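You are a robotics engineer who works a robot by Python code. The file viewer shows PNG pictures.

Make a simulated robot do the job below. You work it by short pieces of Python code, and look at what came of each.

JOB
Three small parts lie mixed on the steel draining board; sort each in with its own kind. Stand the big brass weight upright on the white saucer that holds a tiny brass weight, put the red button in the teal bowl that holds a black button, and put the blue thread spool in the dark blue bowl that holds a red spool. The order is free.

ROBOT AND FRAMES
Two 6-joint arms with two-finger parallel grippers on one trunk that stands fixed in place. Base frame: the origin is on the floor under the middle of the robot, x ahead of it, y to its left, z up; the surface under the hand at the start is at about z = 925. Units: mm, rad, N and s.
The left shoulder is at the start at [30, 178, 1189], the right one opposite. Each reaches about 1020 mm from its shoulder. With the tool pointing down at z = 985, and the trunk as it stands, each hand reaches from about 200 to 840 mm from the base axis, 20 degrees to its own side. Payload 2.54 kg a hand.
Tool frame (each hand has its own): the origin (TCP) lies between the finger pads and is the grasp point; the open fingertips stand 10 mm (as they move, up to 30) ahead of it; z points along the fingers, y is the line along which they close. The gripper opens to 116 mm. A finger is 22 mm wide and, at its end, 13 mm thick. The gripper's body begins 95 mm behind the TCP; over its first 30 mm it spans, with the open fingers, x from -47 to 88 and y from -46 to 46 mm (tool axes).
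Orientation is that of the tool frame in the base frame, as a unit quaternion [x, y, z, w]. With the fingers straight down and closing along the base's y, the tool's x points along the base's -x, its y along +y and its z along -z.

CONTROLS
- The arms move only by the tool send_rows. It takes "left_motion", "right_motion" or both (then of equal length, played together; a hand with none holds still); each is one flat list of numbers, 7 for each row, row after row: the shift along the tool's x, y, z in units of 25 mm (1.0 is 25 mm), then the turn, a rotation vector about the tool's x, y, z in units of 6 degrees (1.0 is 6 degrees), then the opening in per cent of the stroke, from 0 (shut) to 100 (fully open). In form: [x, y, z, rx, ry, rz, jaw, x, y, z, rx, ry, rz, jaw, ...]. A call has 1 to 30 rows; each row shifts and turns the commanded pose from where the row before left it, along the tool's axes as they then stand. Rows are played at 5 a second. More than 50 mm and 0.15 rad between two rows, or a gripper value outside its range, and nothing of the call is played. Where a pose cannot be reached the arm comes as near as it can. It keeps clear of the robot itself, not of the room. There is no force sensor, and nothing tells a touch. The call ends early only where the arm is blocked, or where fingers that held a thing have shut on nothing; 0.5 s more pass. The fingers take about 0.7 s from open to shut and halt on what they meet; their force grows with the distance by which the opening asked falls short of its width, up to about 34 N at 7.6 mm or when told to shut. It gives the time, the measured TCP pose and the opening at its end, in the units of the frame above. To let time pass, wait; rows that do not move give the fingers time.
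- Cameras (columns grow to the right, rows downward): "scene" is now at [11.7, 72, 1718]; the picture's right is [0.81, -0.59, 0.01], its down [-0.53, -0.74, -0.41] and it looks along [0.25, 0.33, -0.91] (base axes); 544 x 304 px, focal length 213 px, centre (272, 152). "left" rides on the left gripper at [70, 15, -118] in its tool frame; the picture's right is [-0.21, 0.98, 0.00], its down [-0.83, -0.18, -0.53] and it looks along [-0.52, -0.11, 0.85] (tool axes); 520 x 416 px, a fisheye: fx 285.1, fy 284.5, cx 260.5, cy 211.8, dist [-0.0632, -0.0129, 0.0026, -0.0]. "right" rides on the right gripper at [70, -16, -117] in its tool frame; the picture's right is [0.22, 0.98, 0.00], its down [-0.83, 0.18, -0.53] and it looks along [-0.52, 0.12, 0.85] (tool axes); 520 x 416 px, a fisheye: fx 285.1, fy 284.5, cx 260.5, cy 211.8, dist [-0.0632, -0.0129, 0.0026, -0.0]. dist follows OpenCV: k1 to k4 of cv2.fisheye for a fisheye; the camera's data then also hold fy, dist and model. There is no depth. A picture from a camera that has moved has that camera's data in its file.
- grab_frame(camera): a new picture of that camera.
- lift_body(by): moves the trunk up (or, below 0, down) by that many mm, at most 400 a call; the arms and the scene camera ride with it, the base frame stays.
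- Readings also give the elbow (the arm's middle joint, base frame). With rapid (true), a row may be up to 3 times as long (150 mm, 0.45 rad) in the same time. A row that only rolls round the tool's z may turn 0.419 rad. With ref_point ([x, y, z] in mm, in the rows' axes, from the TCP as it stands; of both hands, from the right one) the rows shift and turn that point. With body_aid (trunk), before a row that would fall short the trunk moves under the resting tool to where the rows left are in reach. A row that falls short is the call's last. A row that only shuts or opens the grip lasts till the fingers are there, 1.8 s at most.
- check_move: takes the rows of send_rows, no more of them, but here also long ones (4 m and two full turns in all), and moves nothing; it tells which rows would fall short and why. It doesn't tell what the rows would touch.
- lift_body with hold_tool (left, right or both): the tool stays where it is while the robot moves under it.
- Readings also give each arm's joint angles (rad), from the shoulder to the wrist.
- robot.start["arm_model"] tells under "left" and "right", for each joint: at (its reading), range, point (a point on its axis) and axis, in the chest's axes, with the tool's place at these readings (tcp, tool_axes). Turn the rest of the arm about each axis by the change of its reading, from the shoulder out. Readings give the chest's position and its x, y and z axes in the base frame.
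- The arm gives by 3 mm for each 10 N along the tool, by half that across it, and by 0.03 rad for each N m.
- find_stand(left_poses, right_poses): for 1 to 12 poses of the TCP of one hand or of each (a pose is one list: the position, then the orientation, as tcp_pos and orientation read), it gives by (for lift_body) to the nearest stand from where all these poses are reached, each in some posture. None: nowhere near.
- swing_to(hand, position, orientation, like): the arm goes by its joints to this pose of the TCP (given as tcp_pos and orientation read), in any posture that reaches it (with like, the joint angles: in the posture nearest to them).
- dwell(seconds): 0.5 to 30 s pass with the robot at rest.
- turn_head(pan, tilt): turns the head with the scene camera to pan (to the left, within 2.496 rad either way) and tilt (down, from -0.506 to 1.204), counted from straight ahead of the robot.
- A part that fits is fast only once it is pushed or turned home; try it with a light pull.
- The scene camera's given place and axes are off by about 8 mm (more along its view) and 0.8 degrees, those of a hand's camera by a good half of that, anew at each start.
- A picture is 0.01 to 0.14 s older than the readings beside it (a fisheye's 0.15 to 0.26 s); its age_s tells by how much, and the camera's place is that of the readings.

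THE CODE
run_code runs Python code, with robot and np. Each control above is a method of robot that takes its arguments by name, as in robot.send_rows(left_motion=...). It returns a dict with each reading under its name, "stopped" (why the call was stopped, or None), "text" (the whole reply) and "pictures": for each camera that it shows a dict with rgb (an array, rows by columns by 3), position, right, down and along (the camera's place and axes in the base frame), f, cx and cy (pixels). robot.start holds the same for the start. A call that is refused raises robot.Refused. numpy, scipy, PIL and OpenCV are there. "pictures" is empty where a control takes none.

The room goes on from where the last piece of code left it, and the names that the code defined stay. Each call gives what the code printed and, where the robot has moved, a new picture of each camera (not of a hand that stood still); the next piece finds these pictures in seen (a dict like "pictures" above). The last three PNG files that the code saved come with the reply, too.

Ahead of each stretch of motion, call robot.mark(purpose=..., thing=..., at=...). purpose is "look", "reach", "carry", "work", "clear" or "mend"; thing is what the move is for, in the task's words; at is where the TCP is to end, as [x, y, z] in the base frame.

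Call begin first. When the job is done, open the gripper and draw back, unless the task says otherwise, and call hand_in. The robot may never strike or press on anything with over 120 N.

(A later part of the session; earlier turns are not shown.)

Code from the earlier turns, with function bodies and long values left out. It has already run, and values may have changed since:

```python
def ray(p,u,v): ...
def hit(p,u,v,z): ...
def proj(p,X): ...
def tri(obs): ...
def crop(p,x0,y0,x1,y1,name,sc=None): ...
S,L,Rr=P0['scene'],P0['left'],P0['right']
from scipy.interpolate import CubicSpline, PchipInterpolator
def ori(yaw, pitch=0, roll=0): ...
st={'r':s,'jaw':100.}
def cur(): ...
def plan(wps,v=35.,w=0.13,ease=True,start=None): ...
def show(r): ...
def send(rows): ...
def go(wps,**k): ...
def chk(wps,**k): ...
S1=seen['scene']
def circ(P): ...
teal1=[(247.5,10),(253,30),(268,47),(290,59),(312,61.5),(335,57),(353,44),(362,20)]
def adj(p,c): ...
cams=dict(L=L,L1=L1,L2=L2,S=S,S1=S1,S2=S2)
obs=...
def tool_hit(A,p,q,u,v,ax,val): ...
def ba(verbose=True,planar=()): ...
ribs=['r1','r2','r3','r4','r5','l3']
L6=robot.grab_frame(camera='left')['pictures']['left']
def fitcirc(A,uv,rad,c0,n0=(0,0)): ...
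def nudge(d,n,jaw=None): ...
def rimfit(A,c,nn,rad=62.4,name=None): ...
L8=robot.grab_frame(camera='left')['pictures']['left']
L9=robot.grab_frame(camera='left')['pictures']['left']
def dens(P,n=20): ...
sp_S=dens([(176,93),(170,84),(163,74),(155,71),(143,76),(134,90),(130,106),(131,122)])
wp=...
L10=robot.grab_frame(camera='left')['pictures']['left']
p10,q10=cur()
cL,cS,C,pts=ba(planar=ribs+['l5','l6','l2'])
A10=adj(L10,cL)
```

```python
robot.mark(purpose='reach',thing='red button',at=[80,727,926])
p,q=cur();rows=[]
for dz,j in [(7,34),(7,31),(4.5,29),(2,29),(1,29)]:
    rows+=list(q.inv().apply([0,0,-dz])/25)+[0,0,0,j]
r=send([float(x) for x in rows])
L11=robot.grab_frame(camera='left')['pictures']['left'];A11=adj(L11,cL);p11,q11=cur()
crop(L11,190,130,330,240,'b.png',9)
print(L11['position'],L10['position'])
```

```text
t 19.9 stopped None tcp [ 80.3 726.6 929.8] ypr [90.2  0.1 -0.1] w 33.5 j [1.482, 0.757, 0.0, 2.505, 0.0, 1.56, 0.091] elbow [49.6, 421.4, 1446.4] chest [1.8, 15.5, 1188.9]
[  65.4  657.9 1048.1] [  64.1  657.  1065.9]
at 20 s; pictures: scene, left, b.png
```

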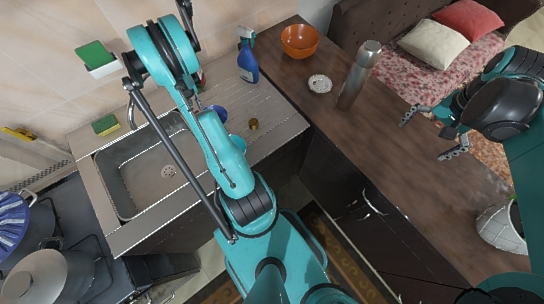

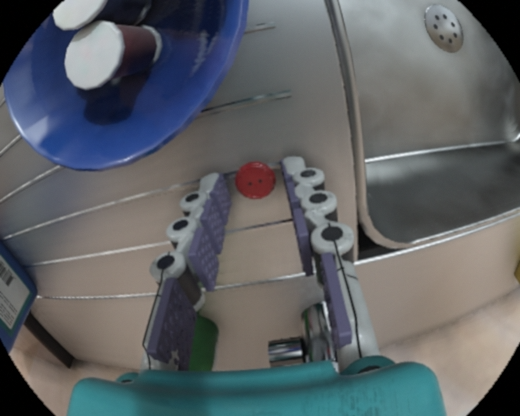

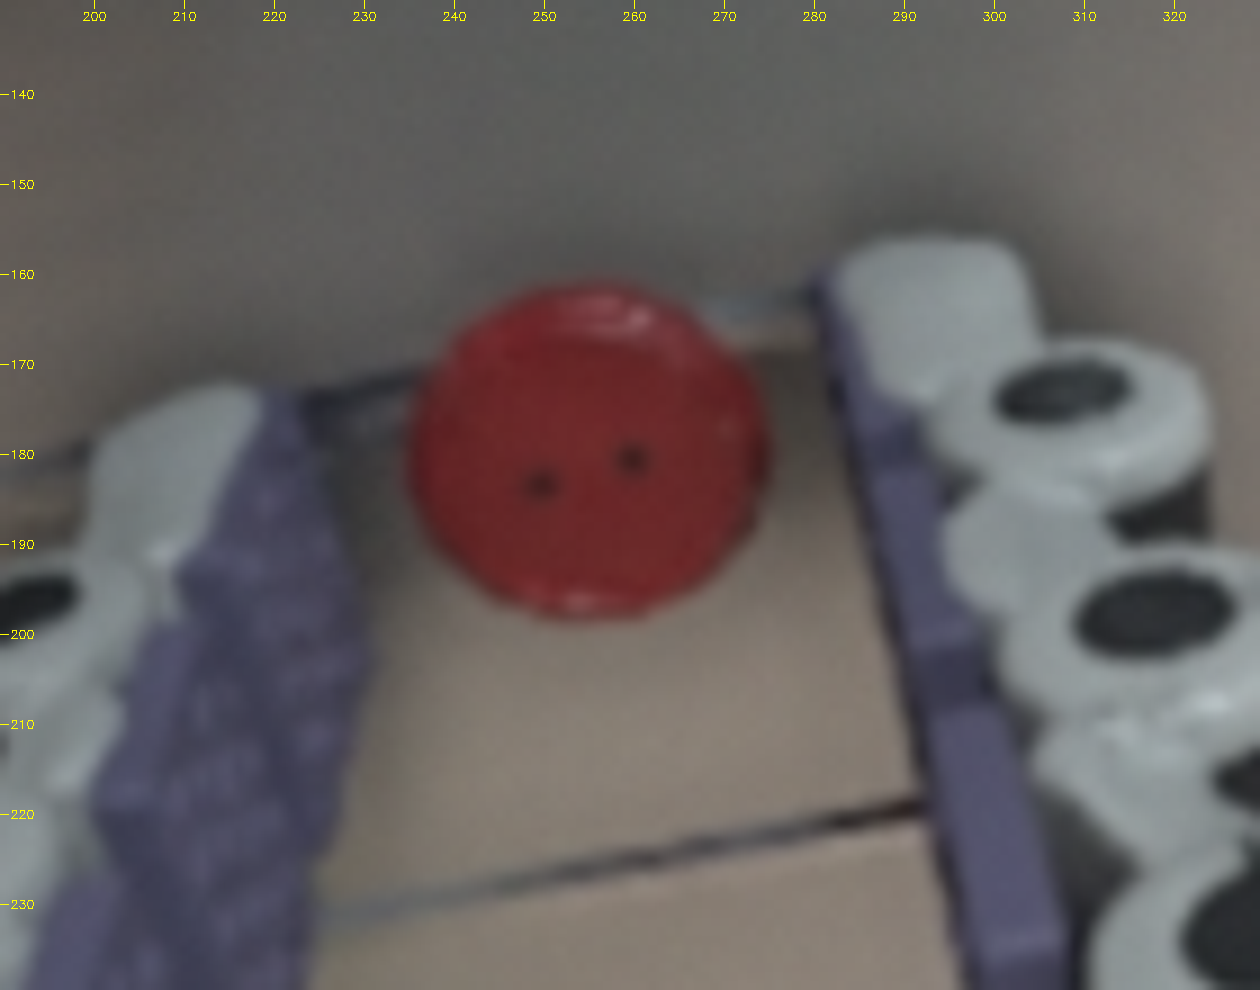

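```python
r=nudge([0,0,1.2],3,jaw=14)
L12=robot.grab_frame(camera='left')['pictures']['left']
crop(L12,190,130,330,240,'b.png',9)
```

```text
t 20.8 stopped None tcp [ 80.5 726.4 929.6] ypr [90.2  0.1 -0.1] w 23.6 j [1.48, 0.757, 0.0, 2.505, 0.0, 1.56, 0.093] elbow [50.6, 419.4, 1443.9] chest [0.6, 14.4, 1189.0]
at 21 s; pictures: scene, left, b.png
```

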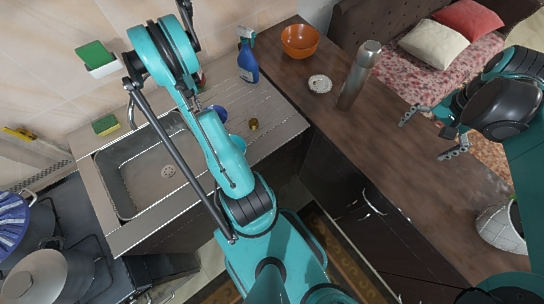

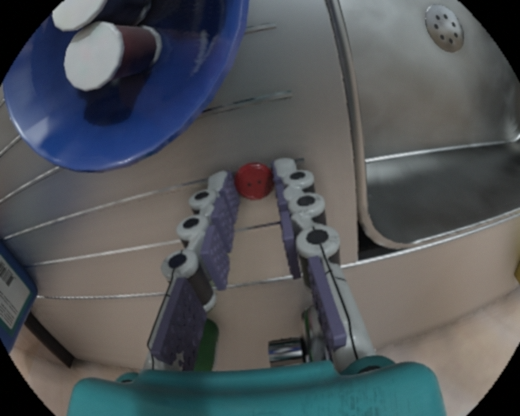

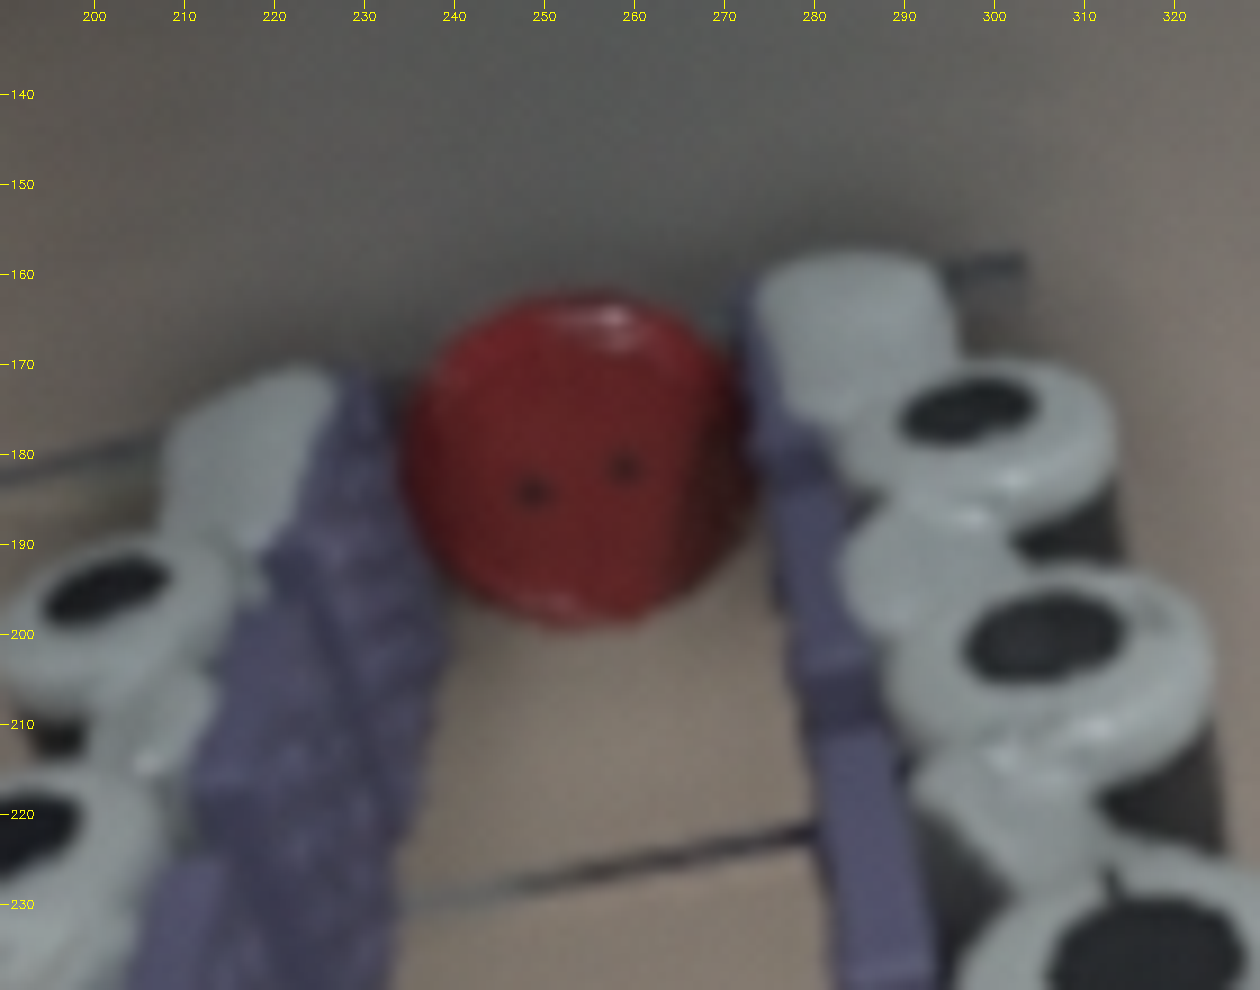

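```python
print(fitcirc(C['L1'],teal1,62.,[100,450,953]),circ([hit(C['L1'],u,v,954) for u,v in teal1]),'black',hit(C['L1'],301,15.5,905))
for z in (1000,975,960,945,938):
  for pit in (0,-10):
    wp=[([80,726,975],ori(90),14),([81,700,1020],ori(90),14),([96,500,1022],ori(78,pit),14),([101,450,1000],ori(75,pit),14),([101,450,z-.1],ori(75,pit),14)]
    print(z,pit,end=' ');chk(wp,v=32)
print(robot.find_stand(left_poses=[[101,450,938]+list(map(float,ori(75).as_quat())),[249,511,935]+list(map(float,ori(30).as_quat())),[615,495,975]+list(map(float,ori(-20).as_quat()))])['text'])
```

```text
(array([100.2, 450.7, 950.2]), array([ 1.1, -3.1]), 0.21) (array([100.4, 450.9]), np.float64(61.7), 0.23) black [ 99.8 450.9 905. ]
1000 0 every row is in reach
1000 -10 every row is in reach
975 0 every row is in reach
975 -10 every row is in reach
960 0 left hand would fall short: row 14 (row 14: joint 3 at its end (1 is at the shoulder); short by 4.0 mm and 0.0 rad; the last pose is in reach with the trunk moved by -50.0 mm; with body_aid the robot looks for a place from which the rows are in reach)
960 -10 every row is in reach
945 0 left hand would fall short: row 14 (row 14: joint 3 at its end (1 is at the shoulder); short by 19.0 mm and 0.0 rad; the last pose is in reach with the trunk moved by -50.0 mm; with body_aid the robot looks for a place from which the rows are in reach)
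945 -10 left hand would fall short: row 14 (row 14: joint 3 at its end (1 is at the shoulder); short by 6.0 mm and 0.0 rad; the last pose is in reach with the trunk moved by -50.0 mm; with body_aid the robot looks for a place from which the rows are in reach)
938 0 left hand would fall short: row 13, 14 (row 13: joint 3 at its end (1 is at the shoulder); short by 8.0 mm and 0.0 rad; the last pose is in reach with the trunk moved by -50.0 mm; with body_aid the robot looks for a place from which the rows are in reach)
938 -10 left hand would fall short: row 14 (row 14: joint 3 at its end (1 is at the shoulder); short by 13.0 mm and 0.0 rad; the last pose is in reach with the trunk moved by -50.0 mm; with body_aid the robot looks for a place from which the rows are in reach)
by: -100.0
at 21 s; pictures: scene
```

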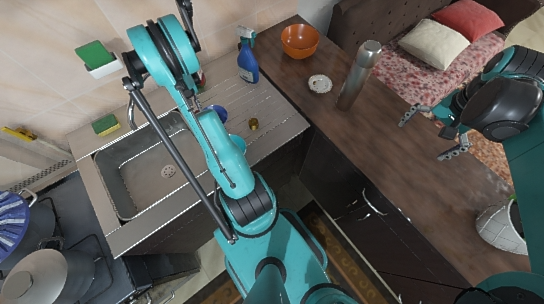

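```python
robot.mark(purpose='carry',thing='red button',at=[100.5,451,942])
wp=[([80.5,726,975],ori(90),14),([81,700,1022],ori(90),14),([96,500,1022],ori(77),14),([100.5,451,1002],ori(72),14)]
r=go(wp,v=32)
L13=robot.grab_frame(camera='left')['pictures']['left'];A13=adj(L13,cL);p13,q13=cur()
crop(L13,150,60,380,250,'b.png',5)
```

```text
t 24.0 stopped None tcp [  99.9  450.4 1000.5] ypr [71.8 -0.1 -0.1] w 23.6 j [1.314, 0.058, 0.0, 2.676, -0.002, 1.559, -0.065] elbow [32.0, 197.8, 1542.1] chest [0.6, 13.9, 1189.0]
at 24 s; pictures: scene, left, b.png
```

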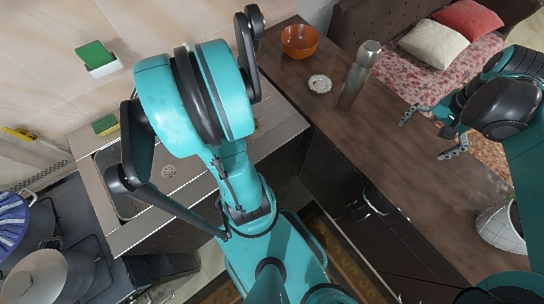

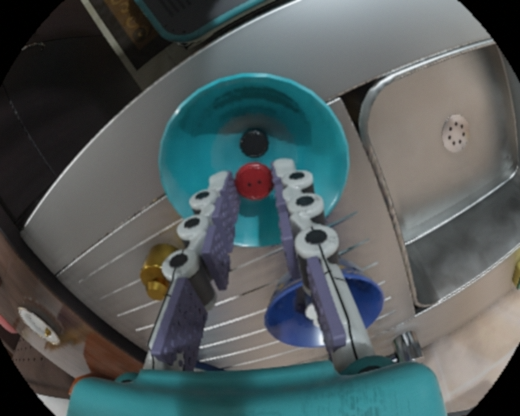

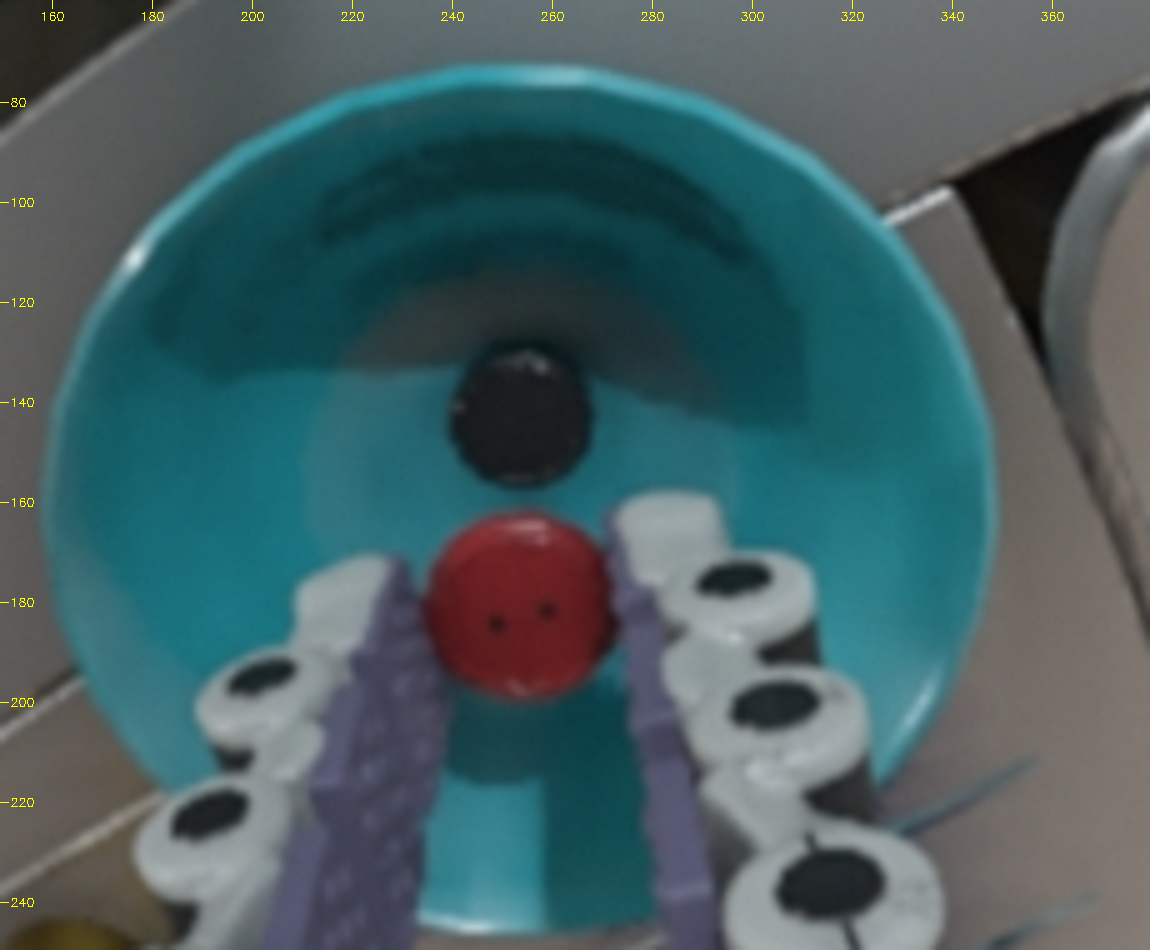

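```python
t13=[(158,158),(166,124),(198,88),(238,73),(280,76),(311,90),(339,121),(349,160),(342,193),(326,216),(252,246.5),(180,215),(163,187)]
print(fitcirc(A13,t13,62.,[100,450,953]),tri([(C['L1'],301,15.5),(A13,253.6,143)]),hit(A13,253.6,143,905))
print(circ([hit(A13,u,v,901) for u,v in [(210,152),(217,132),(252,112),(282,122),(297,152),(214,170)]]))
```

```text
(array([ 99.7, 450.1, 955.2]), array([0.1, 0.3]), 0.11) (array([ 99.6, 450.3, 902.2]), [array([-0.5, -0.1]), array([0.7, 0.2])]) [ 99.5 449.1 905. ]
(array([105.6, 458.8]), np.float64(35.8), 0.32)
at 24 s; pictures: none, as the robot has not moved
```

```python
robot.mark(purpose='carry',thing='red button',at=[100,450.4,943.5])
r=robot.lift_body(by=-57);st['r']=r;show(r)
L14=robot.grab_frame(camera='left')['pictures']['left']
crop(L14,150,80,380,270,'b.png',5)
```

```text
t 25.2 stopped None tcp [ 98.7 450.5 943.7] ypr [71.8  0.   0. ] w 23.6 j [1.314, 0.056, 0.0, 2.672, -0.002, 1.56, -0.065] elbow [37.3, 196.0, 1484.5] chest [0.8, 12.4, 1132.4]
at 25 s; pictures: scene, right, left, b.png
```

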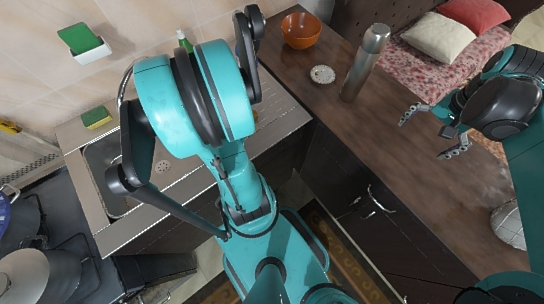

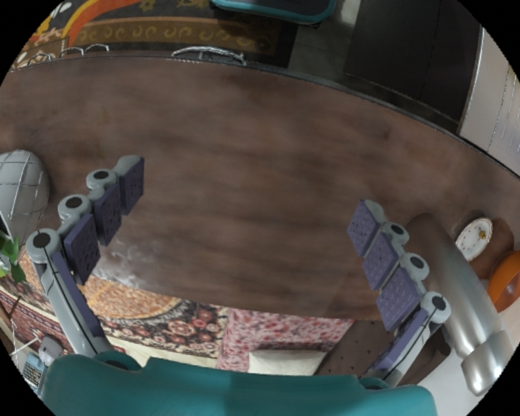

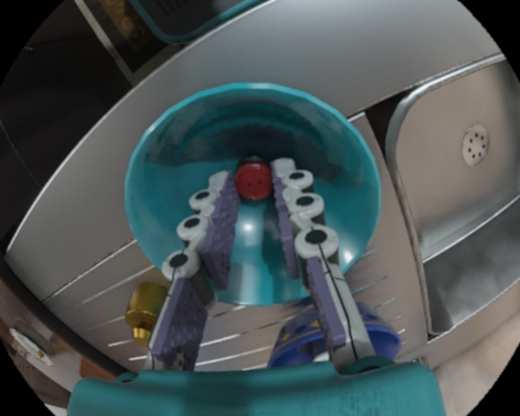

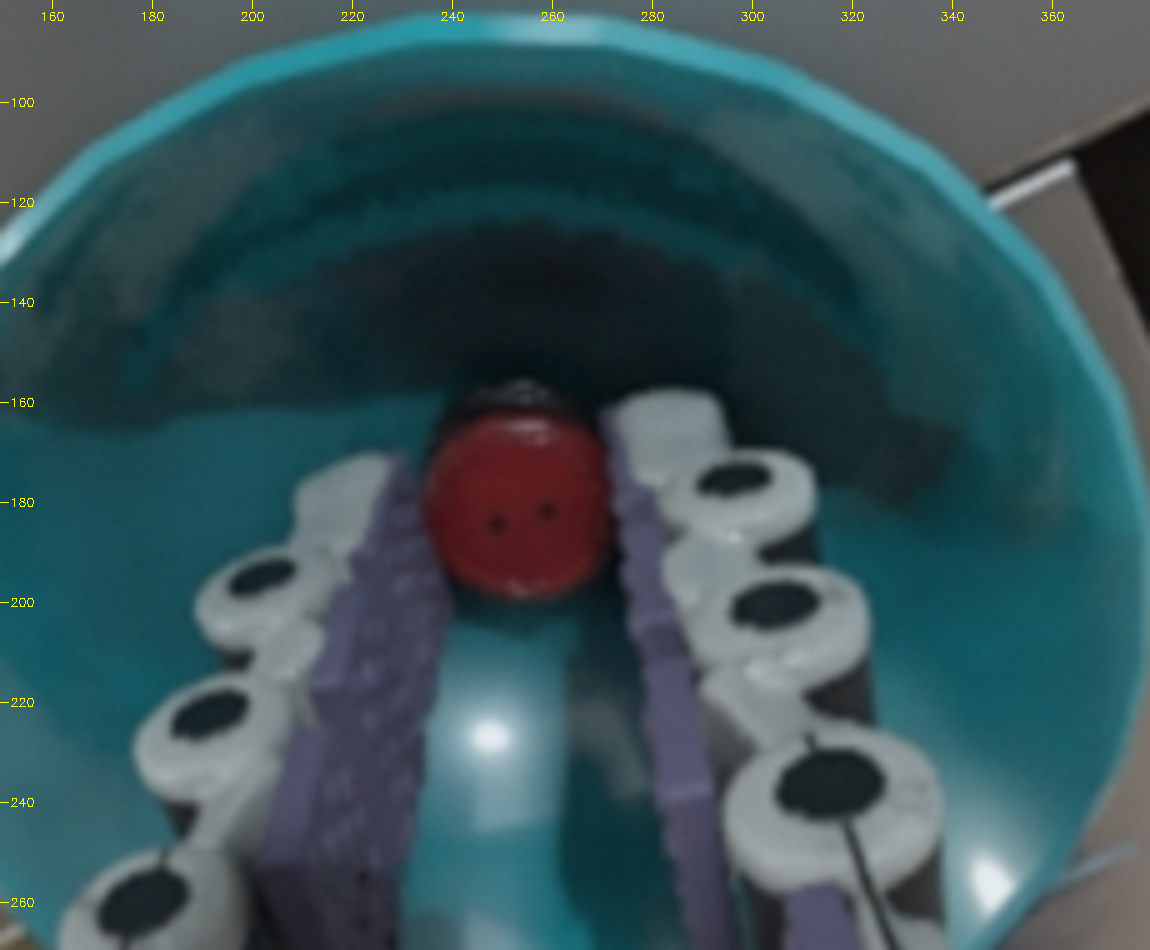

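```python
R14=seen['right'];S14=seen['scene']
robot.mark(purpose='clear',thing='red button',at=[99,450.5,941])
r=nudge([0,0,-3],2,jaw=26)
crop(robot.grab_frame(camera='left')['pictures']['left'],190,130,330,240,'b.png',6)
cams['S14']=S14
AS=C['S1'];AL=C['L']
for z in (925,930): print('thermos base',z,circ([hit(AS,u,v,z) for u,v in [(335,104),(338,109),(344,110.5),(349,108)]]),circ([hit(AL,u,v,z) for u,v in [(254,260),(260,251),(272,247.5),(284,251),(291,260)]]))
print('top',[hit(AS,372,45.5,z) for z in (1200,1215,1230)])
sau=[(353,221),(368,226),(377,238),(372,254),(358,265),(341,269),(327,263),(319.5,251),(324,236),(337,226)]
sauS=[(319,74),(328,77),(331.7,84),(328,90.5),(320,93),(311,90),(307.5,83),(311,76.5)]
for z in (935,940,945): print(z,circ([hit(AL,u,v,z) for u,v in sau]),circ([hit(AS,u,v,z) for u,v in sauS]))
dots=[(351,232.6),(342.4,234.6),(335.8,240.4),(334.2,247.6),(337.8,253),(345,254.4),(352.7,252.8),(359.2,247.3)]
for z in (928,933): print('dots',circ([hit(AL,u,v,z) for u,v in dots]))
crop(S,390,30,544,180,'a.png',7);crop(S1,180,0,300,100,'c.png',8)
```

```text
t 26.2 stopped None tcp [100.1 450.  938.8] ypr [71.8  0.   0. ] w 30.0 j [1.316, 0.077, 0.0, 2.697, -0.003, 1.56, -0.065] elbow [36.9, 206.3, 1483.3] chest [0.9, 12.8, 1132.5]
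thermos base 925 (array([627.7, 346.2]), np.float64(33.3), 0.31) (array([632.6, 345.5]), np.float64(35.7), 0.67)
thermos base 930 (array([623.9, 344.5]), np.float64(33.1), 0.31) (array([628.1, 346.3]), np.float64(35.2), 0.66)
top [array([ 671.8,  365.8, 1200. ]), array([ 652.7,  357.1, 1215. ]), array([ 633.6,  348.4, 1230. ])]
935 (array([622.6, 494.5]), np.float64(57.4), 1.4) (array([619.9, 494.5]), np.float64(57.2), 1.19)
940 (array([618. , 493.4]), np.float64(56.7), 1.39) (array([616. , 491.7]), np.float64(56.8), 1.18)
945 (array([613.4, 492.2]), np.float64(55.9), 1.37) (array([612.1, 489. ]), np.float64(56.4), 1.18)
dots (array([621.6, 494. ]), np.float64(27.1), 0.34)
dots (array([617.1, 492.8]), np.float64(26.8), 0.34)
at 26 s; pictures: scene, left, b.png, a.png, c.png
```

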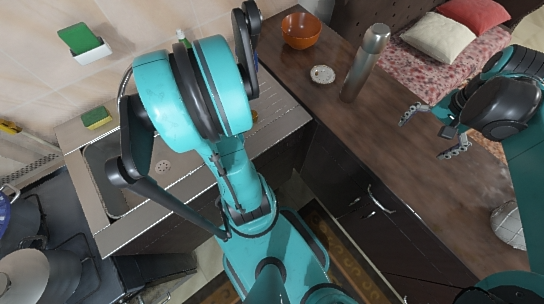

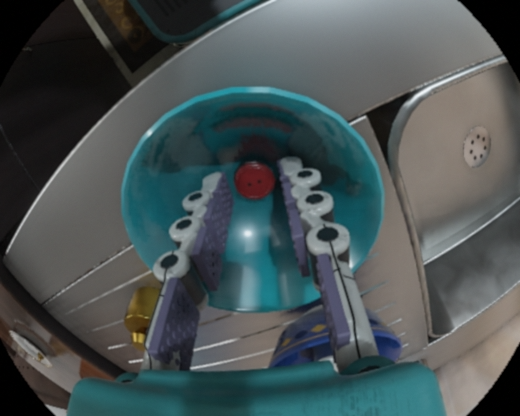

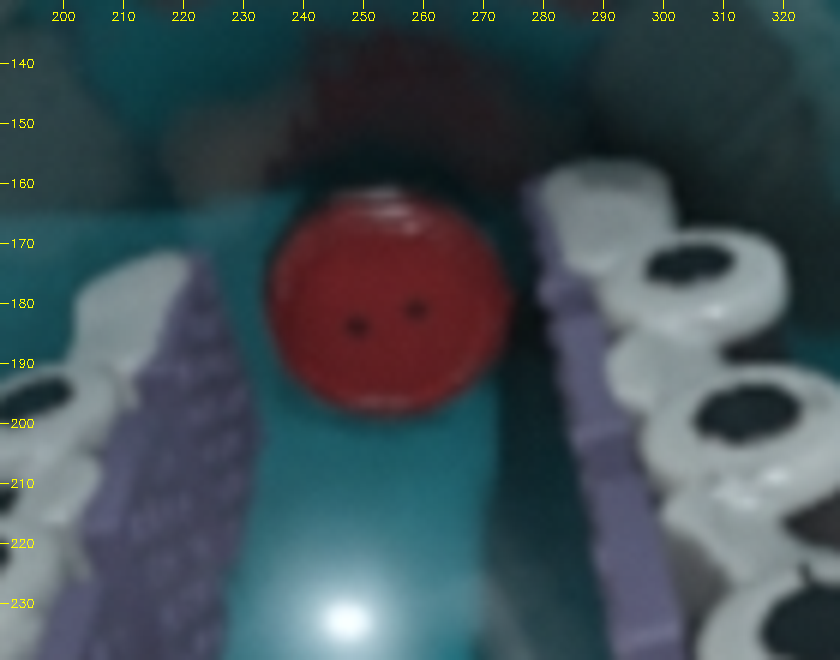

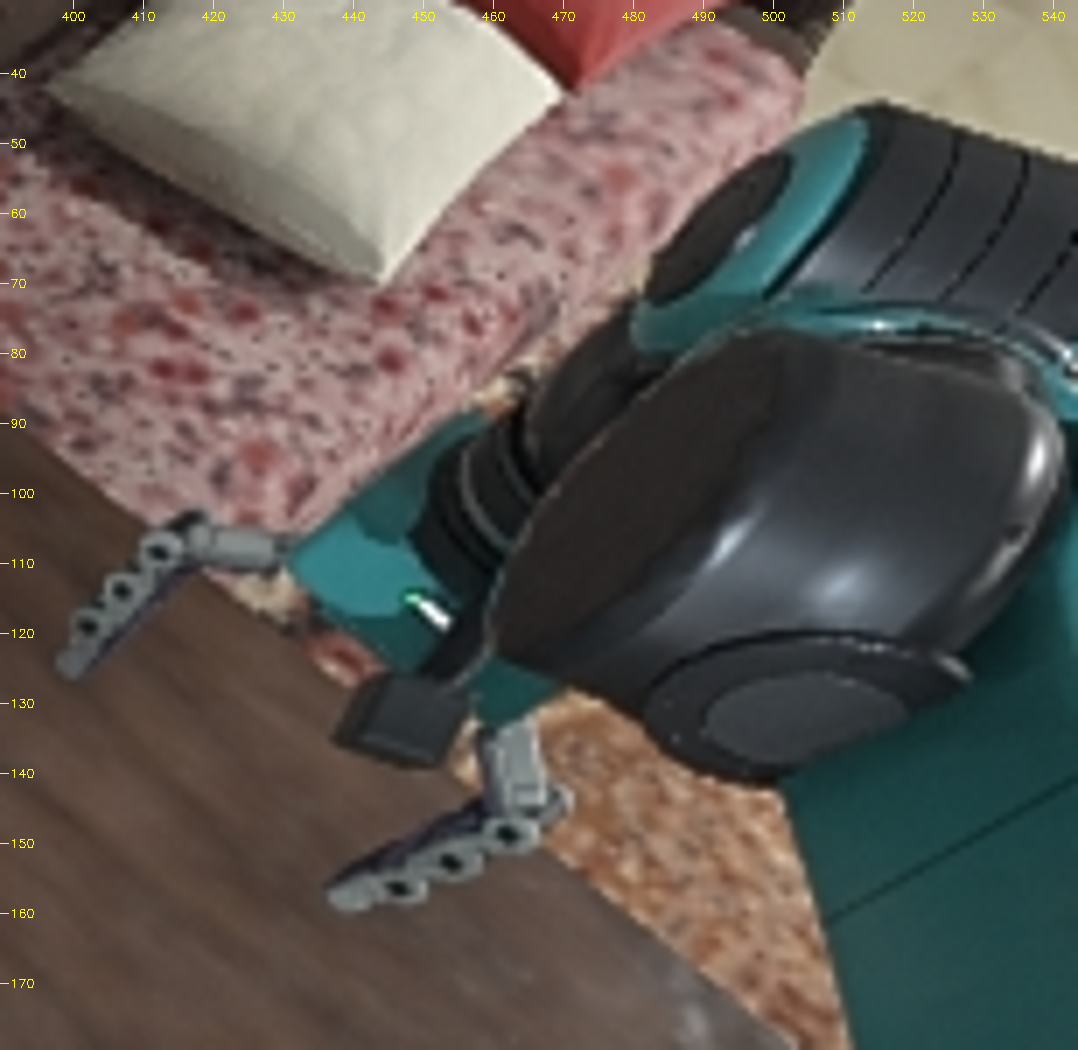

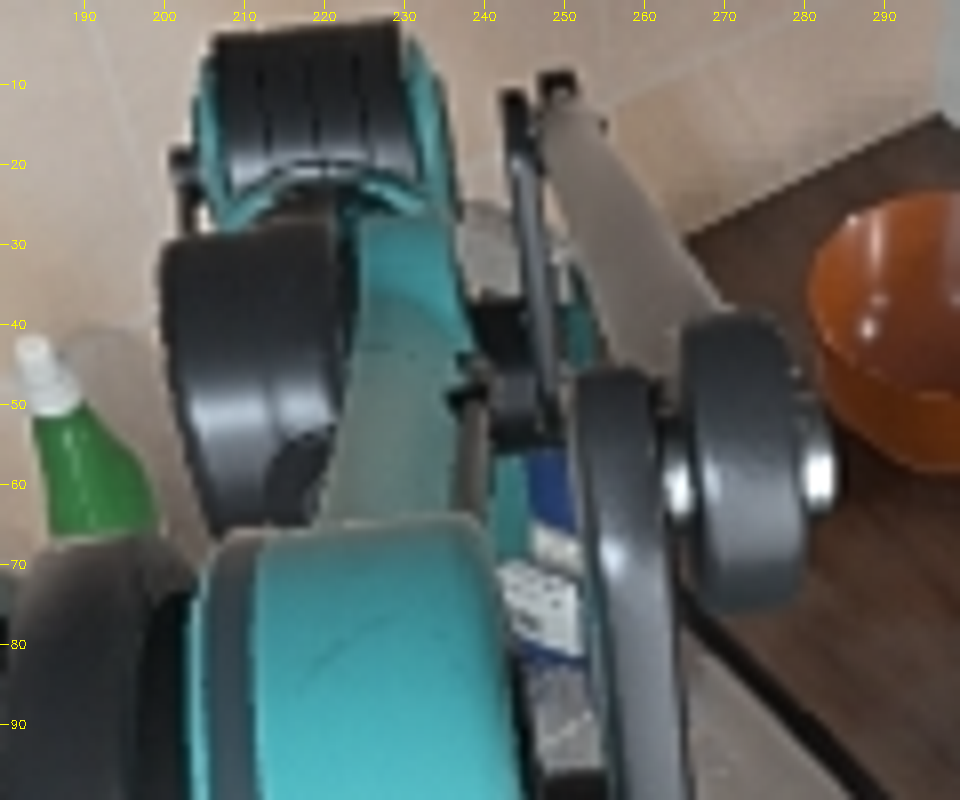

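```python
W=np.array([249.5,511]);yw=20;h=np.array([np.cos(np.radians(yw)),np.sin(np.radians(yw))]);G=W-3.8*h
print('dia',np.linalg.norm(hit(C['L5'],84,71.5,927.5)-hit(C['L5'],82.5,120,927.5)))
wp=[([100.1,450,980],ori(71.8),27),([122,459,1012],ori(63,2),36),([225,501,1010],ori(28,9),54),([*G,980],ori(yw,10),55),([*G,942],ori(yw,10),55)]
chk(wp,v=26)
print(robot.check_move(left_motion=plan(wp+[([*G,1010],ori(yw,10),30),([622,490,1020],ori(-50,10),30),([622,490,972],ori(-50,10),30)],v=48,w=.145)[:210])['text'])
print(robot.find_stand(left_poses=[[622,490,972]+list(map(float,ori(-50,10).as_quat())),[622,490,1030]+list(map(float,ori(-50,10).as_quat()))])['text'])
robot.mark(purpose='reach',thing='big brass weight',at=[float(G[0]),float(G[1]),942])
r=go(wp,v=26)
L15=robot.grab_frame(camera='left')['pictures']['left'];A15=adj(L15,cL);p15,q15=cur()
crop(L15,160,110,360,260,'b.png',6)
print(proj(A15,pts['knob']),proj(A15,pts['shoulder']))
```

```text
dia 44.41837486121129
every row is in reach
every row is in reach
by: 100.0
t 29.1 stopped None tcp [245.8 510.1 943.6] ypr [20.1 -9.8  0. ] w 64.1 j [1.052, 0.25, 0.0, 2.625, 0.108, 1.428, -0.71] elbow [74.1, 255.0, 1475.7] chest [2.9, 13.1, 1132.3]
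[254.2 220.7] [253.5 194.4]
at 29 s; pictures: scene, left, b.png
```

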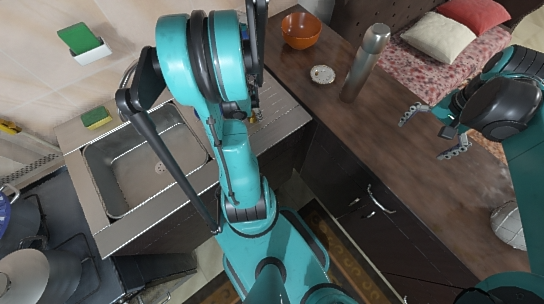

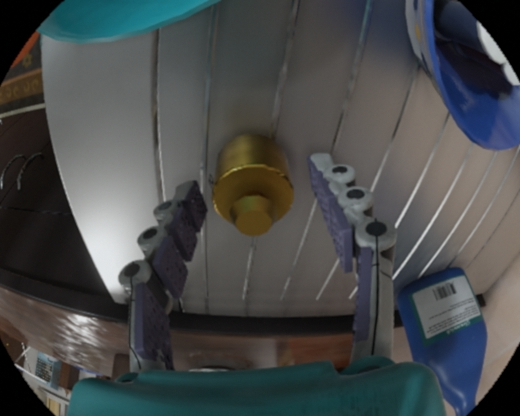

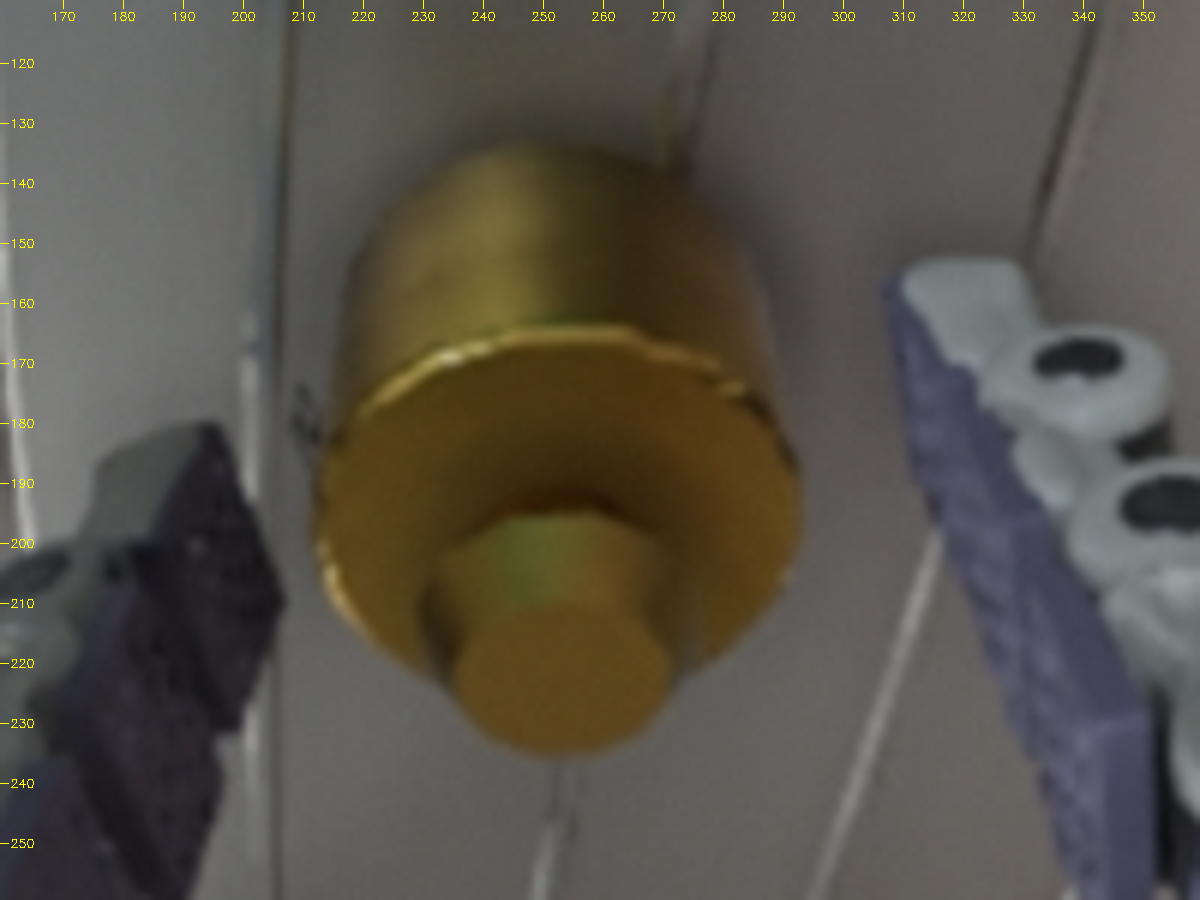

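```python
for yw2 in (-50,-30,0):
    wp=[([*G,990],ori(20,10),30),([290,510,1025],ori(12,10),30),([580,498,1030],ori(yw2+5,10),30),([620,490,1010],ori(yw2,10),30),([620,490,970],ori(yw2,10),30)]
    print(len(plan(wp))//7,end=' ');chk(wp)
```

```text
15 every row is in reach
15 every row is in reach
15 every row is in reach
at 29 s; pictures: scene
```

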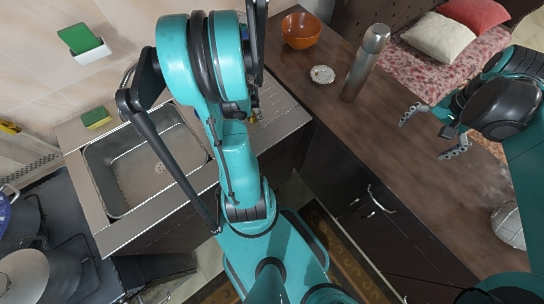

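```python
r=nudge([0,0,-2],2,jaw=27)
L16=robot.grab_frame(camera='left')['pictures']['left'];p16,q16=cur()
crop(L16,160,110,360,260,'b.png',6)
```

```text
t 29.8 stopped None tcp [245.7 510.3 943.2] ypr [20.1 -9.8  0. ] w 43.9 j [1.054, 0.255, 0.0, 2.625, 0.11, 1.431, -0.712] elbow [74.8, 255.2, 1473.8] chest [2.6, 12.6, 1132.4]
at 30 s; pictures: scene, left, b.png
```

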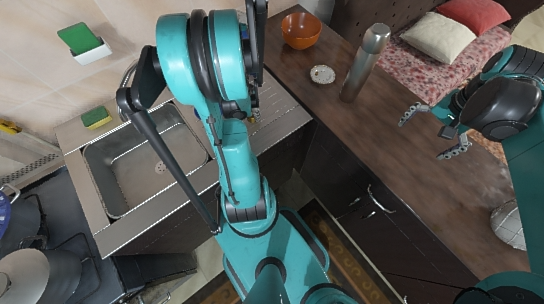

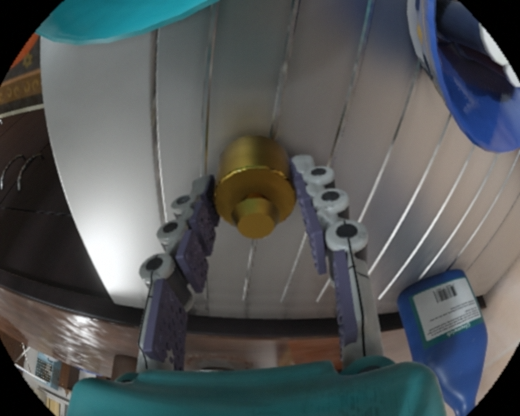

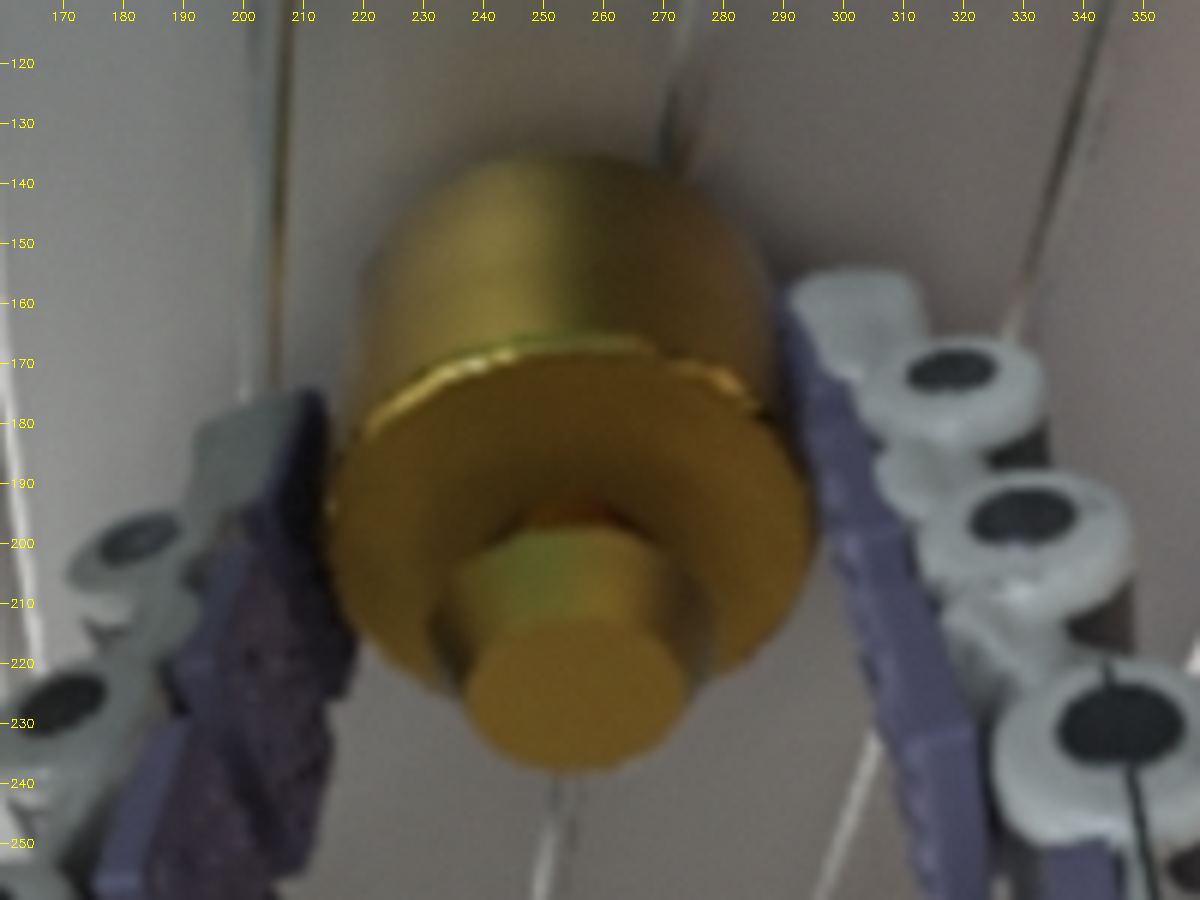

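```python
robot.mark(purpose='carry',thing='big brass weight',at=[620,490,976])
wp=[([246,510.3,985],ori(20,10),27),([290,510,1022],ori(12,10),27),([550,505,1032],ori(-40,10),27),([612,500,1024],ori(-50,10),27)]
r=go(wp,v=30)
L17=robot.grab_frame(camera='left')['pictures']['left'];A17=adj(L17,cL);p17,q17=cur()
S17=robot.grab_frame(camera='scene')['pictures']['scene'];R17=robot.grab_frame(camera='right')['pictures']['right']
crop(L17,150,50,370,260,'a.png',5);crop(S17,280,0,420,120,'b.png',8);crop(R17,390,160,520,416,'c.png',4)
```

```text
t 33.5 stopped None tcp [ 611.3  498.5 1022.5] ypr [-50.1  -9.8   0.3] w 43.9 j [0.55, 0.749, 0.0, 1.943, 0.161, 1.532, -1.428] elbow [232.4, 303.0, 1390.0] chest [2.8, 13.4, 1132.5]
at 34 s; pictures: scene, left, a.png, b.png, c.png
```

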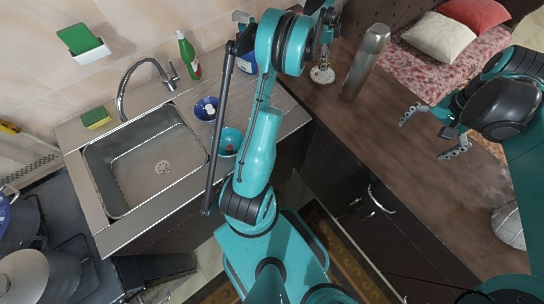

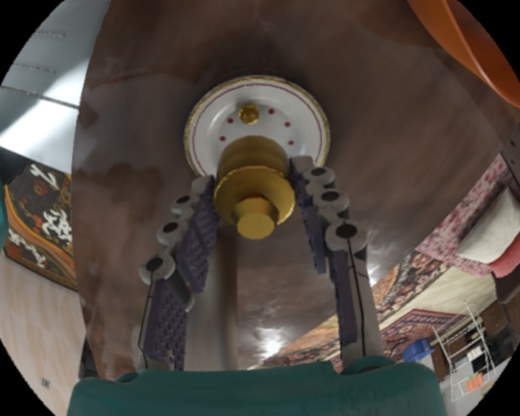

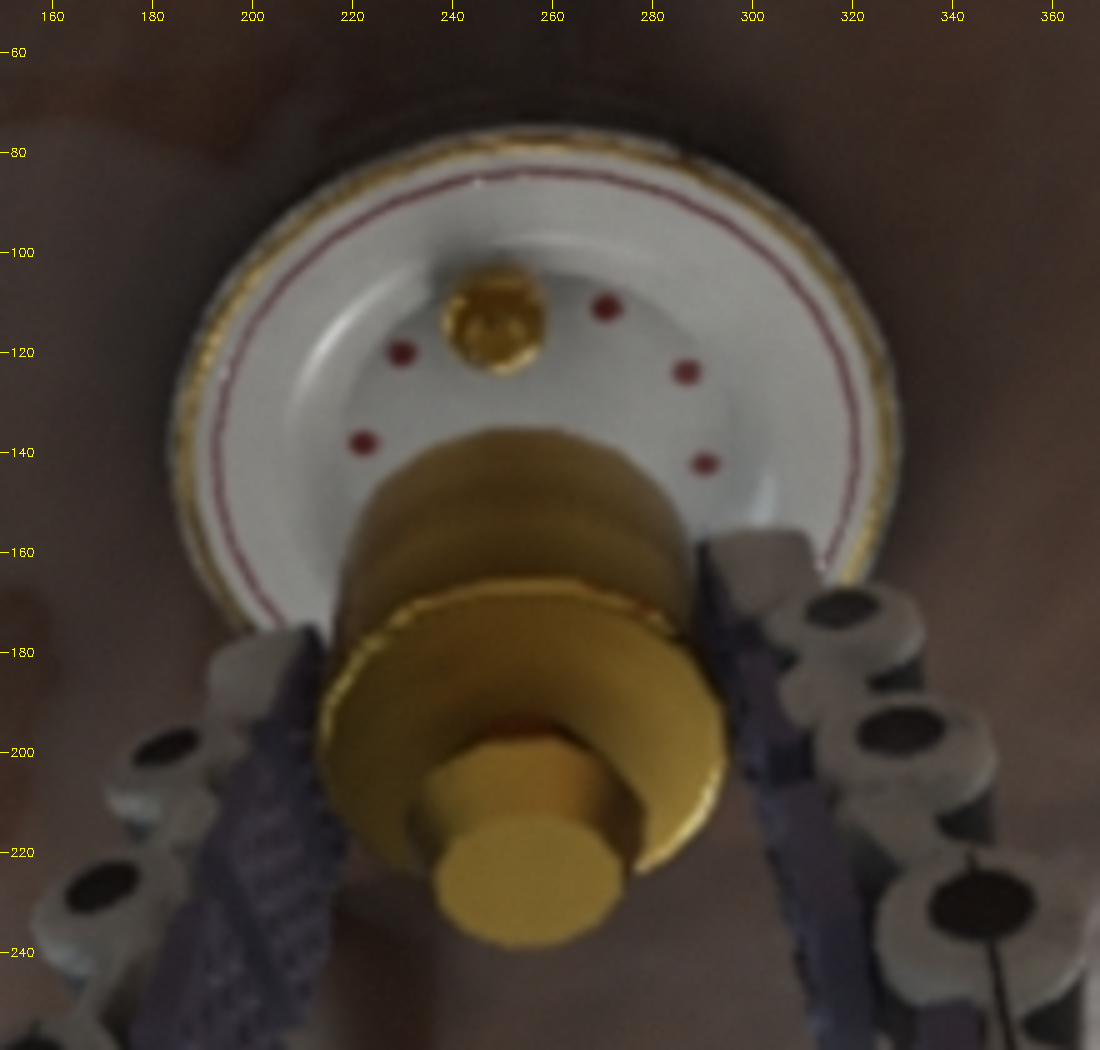

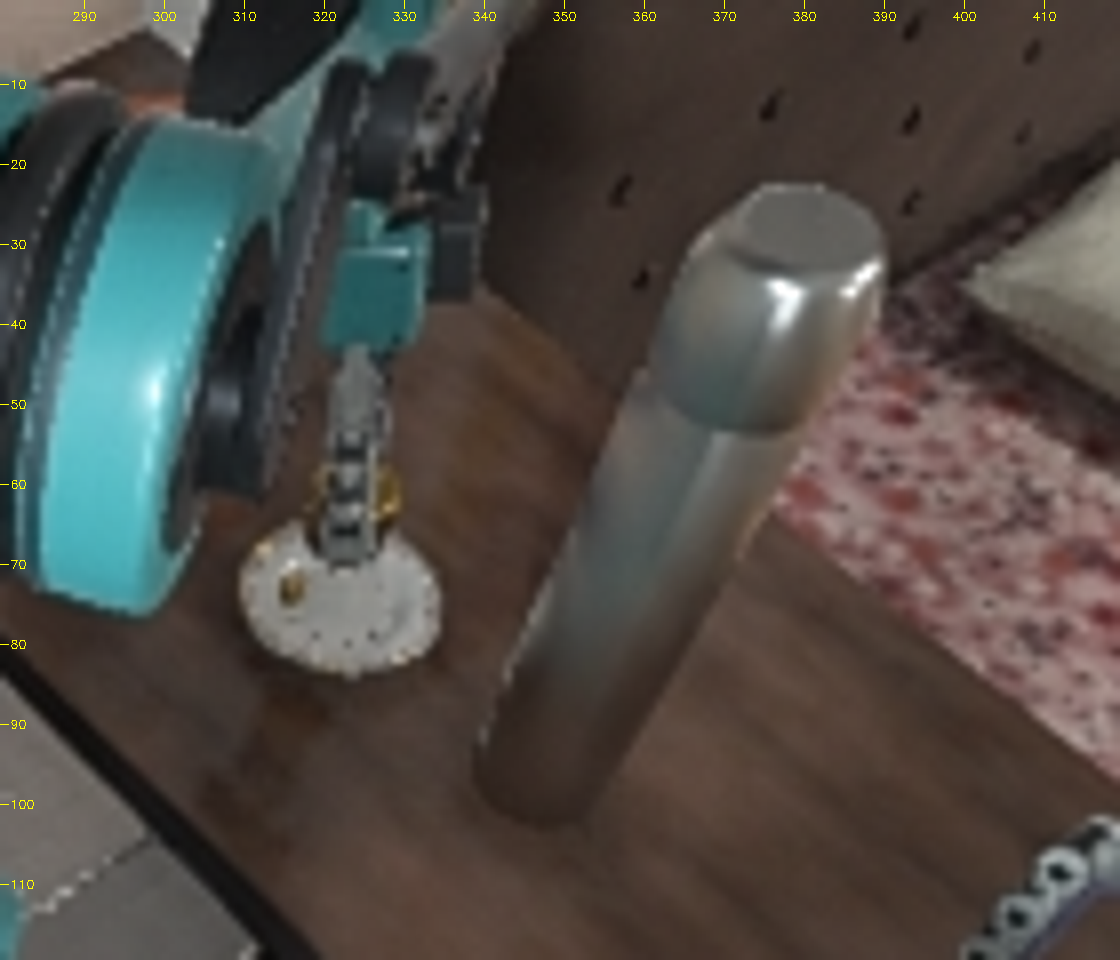

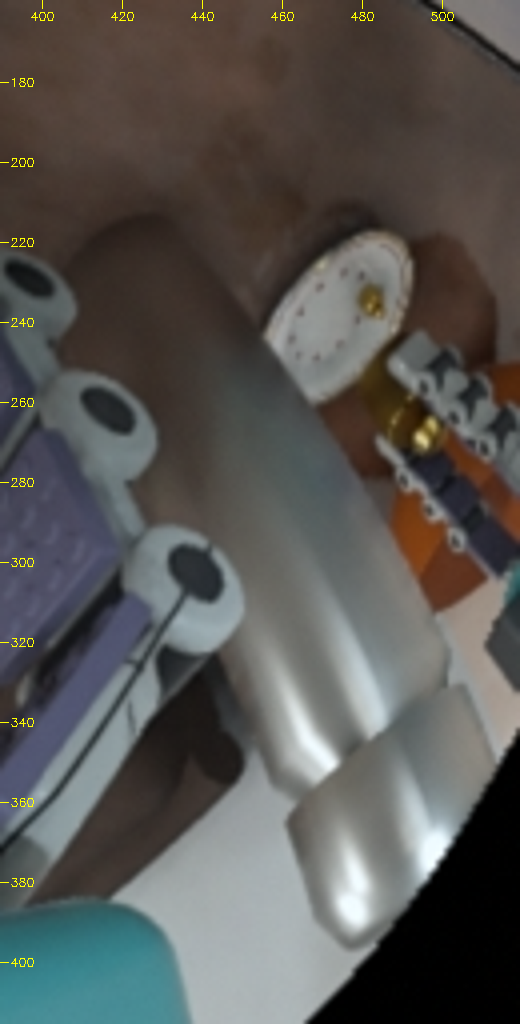

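```python
cams.update(L17=L17,L15=L15,S17=S17)
d17=[(222,138.2),(229.7,120.2),(270.7,111),(287,124),(290.6,142.4)]
print([hit(A17,u,v,930) for u,v in d17]);print([hit(C['L'],u,v,930) for u,v in dots])
obs['d0']=dict(L=dots[1],L17=d17[0]);obs['d1']=dict(L=dots[0],L17=d17[1]);obs['d3']=dict(L=dots[7],L17=d17[3]);obs['d4']=dict(L=dots[6],L17=d17[4])
obs['tiny'].update(L17=(248.6,113.5),S17=(315.8,72.8));obs['knob']['L15']=(253.3,222.7);obs['shoulder']['L15']=(252.3,196.5)
cL,cS,C,pts=ba(planar=ribs+['l5','l6','l2'],verbose=False)
for n in ('d0','d1','d3','d4','tiny','knob','shoulder','r1'): print(n,pts[n])
A17=adj(L17,cL);zf=np.mean([pts[n][2] for n in ('d0','d1','d3','d4')])
print('floor',zf,circ([hit(A17,u,v,zf) for u,v in d17]),'flat',circ([hit(A17,u,v,zf) for u,v in [(217.5,135),(225,117),(262,104),(285,114),(295,132)]]))
print('tiny',hit(A17,248.6,114,zf+10),np.linalg.norm(hit(A17,238,114,zf+10)-hit(A17,259.3,113,zf+10)))
wb=q16.inv().apply(np.r_[hit(adj(L16,cL),254.5,199,pts['shoulder'][2])[:2],pts['r1'][2]]-p16);print('weight base in tool',wb,'now',p17+q17.apply(wb))
```

```text
[array([595.2, 481.8, 930. ]), array([594.3, 498.5, 930. ]), array([618.5, 518.6, 930. ]), array([634.8, 514.6, 930. ]), array([645.5, 501.6, 930. ])]
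[array([594.1, 500.6, 930. ]), array([594.6, 483.9, 930. ]), array([605.1, 470.7, 930. ]), array([621.9, 466.5, 930. ]), array([637.6, 472.8, 930. ]), array([645.2, 487.1, 930. ]), array([645.4, 502.9, 930. ]), array([634.7, 516.4, 930. ])]
d0 [594.3 483.  931.9]
d1 [593.5 499.7 932.1]
d3 [633.7 515.6 932.2]
d4 [644.6 502.4 931.5]
tiny [602.8 512.6 937.3]
knob [249.  510.3 949.6]
shoulder [249.6 510.4 928.5]
r1 [412.6 519.3 898.2]
floor 931.915884636703 (array([619.6, 492.6]), np.float64(26.9), 0.03) flat (array([619.1, 493. ]), np.float64(30.5), 0.17)
tiny [602.3 513.8 941.9] 14.940095866269045
weight base in tool [ 2.7  0.1 45.2] now [614.7 494.9 977.5]
at 34 s; pictures: none, as the robot has not moved
```

```python
T=p17+np.array([8.4,-6.5,-45.5])
robot.mark(purpose='carry',thing='big brass weight',at=[float(a) for a in T])
r=go([(T+[.3,-.3,22],ori(-50,9.8),27),(T+[0,0,4.5],ori(-50,9.8),27)],v=11)
L18=robot.grab_frame(camera='left')['pictures']['left'];A18=adj(L18,cL);p18,q18=cur()
R18=robot.grab_frame(camera='right')['pictures']['right']
crop(L18,160,70,350,250,'a.png',6);crop(R18,440,205,520,285,'c.png',10)
print('base',p18+q18.apply(wb))
```

```text
t 35.0 stopped None tcp [620.5 492.4 981.7] ypr [-49.9 -10.   -0.5] w 43.9 j [0.536, 0.819, 0.0, 2.021, 0.164, 1.541, -1.414] elbow [250.9, 307.9, 1375.6] chest [3.3, 13.6, 1132.5]
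base [623.6 488.2 936.7]
at 35 s; pictures: scene, left, a.png, c.png
```

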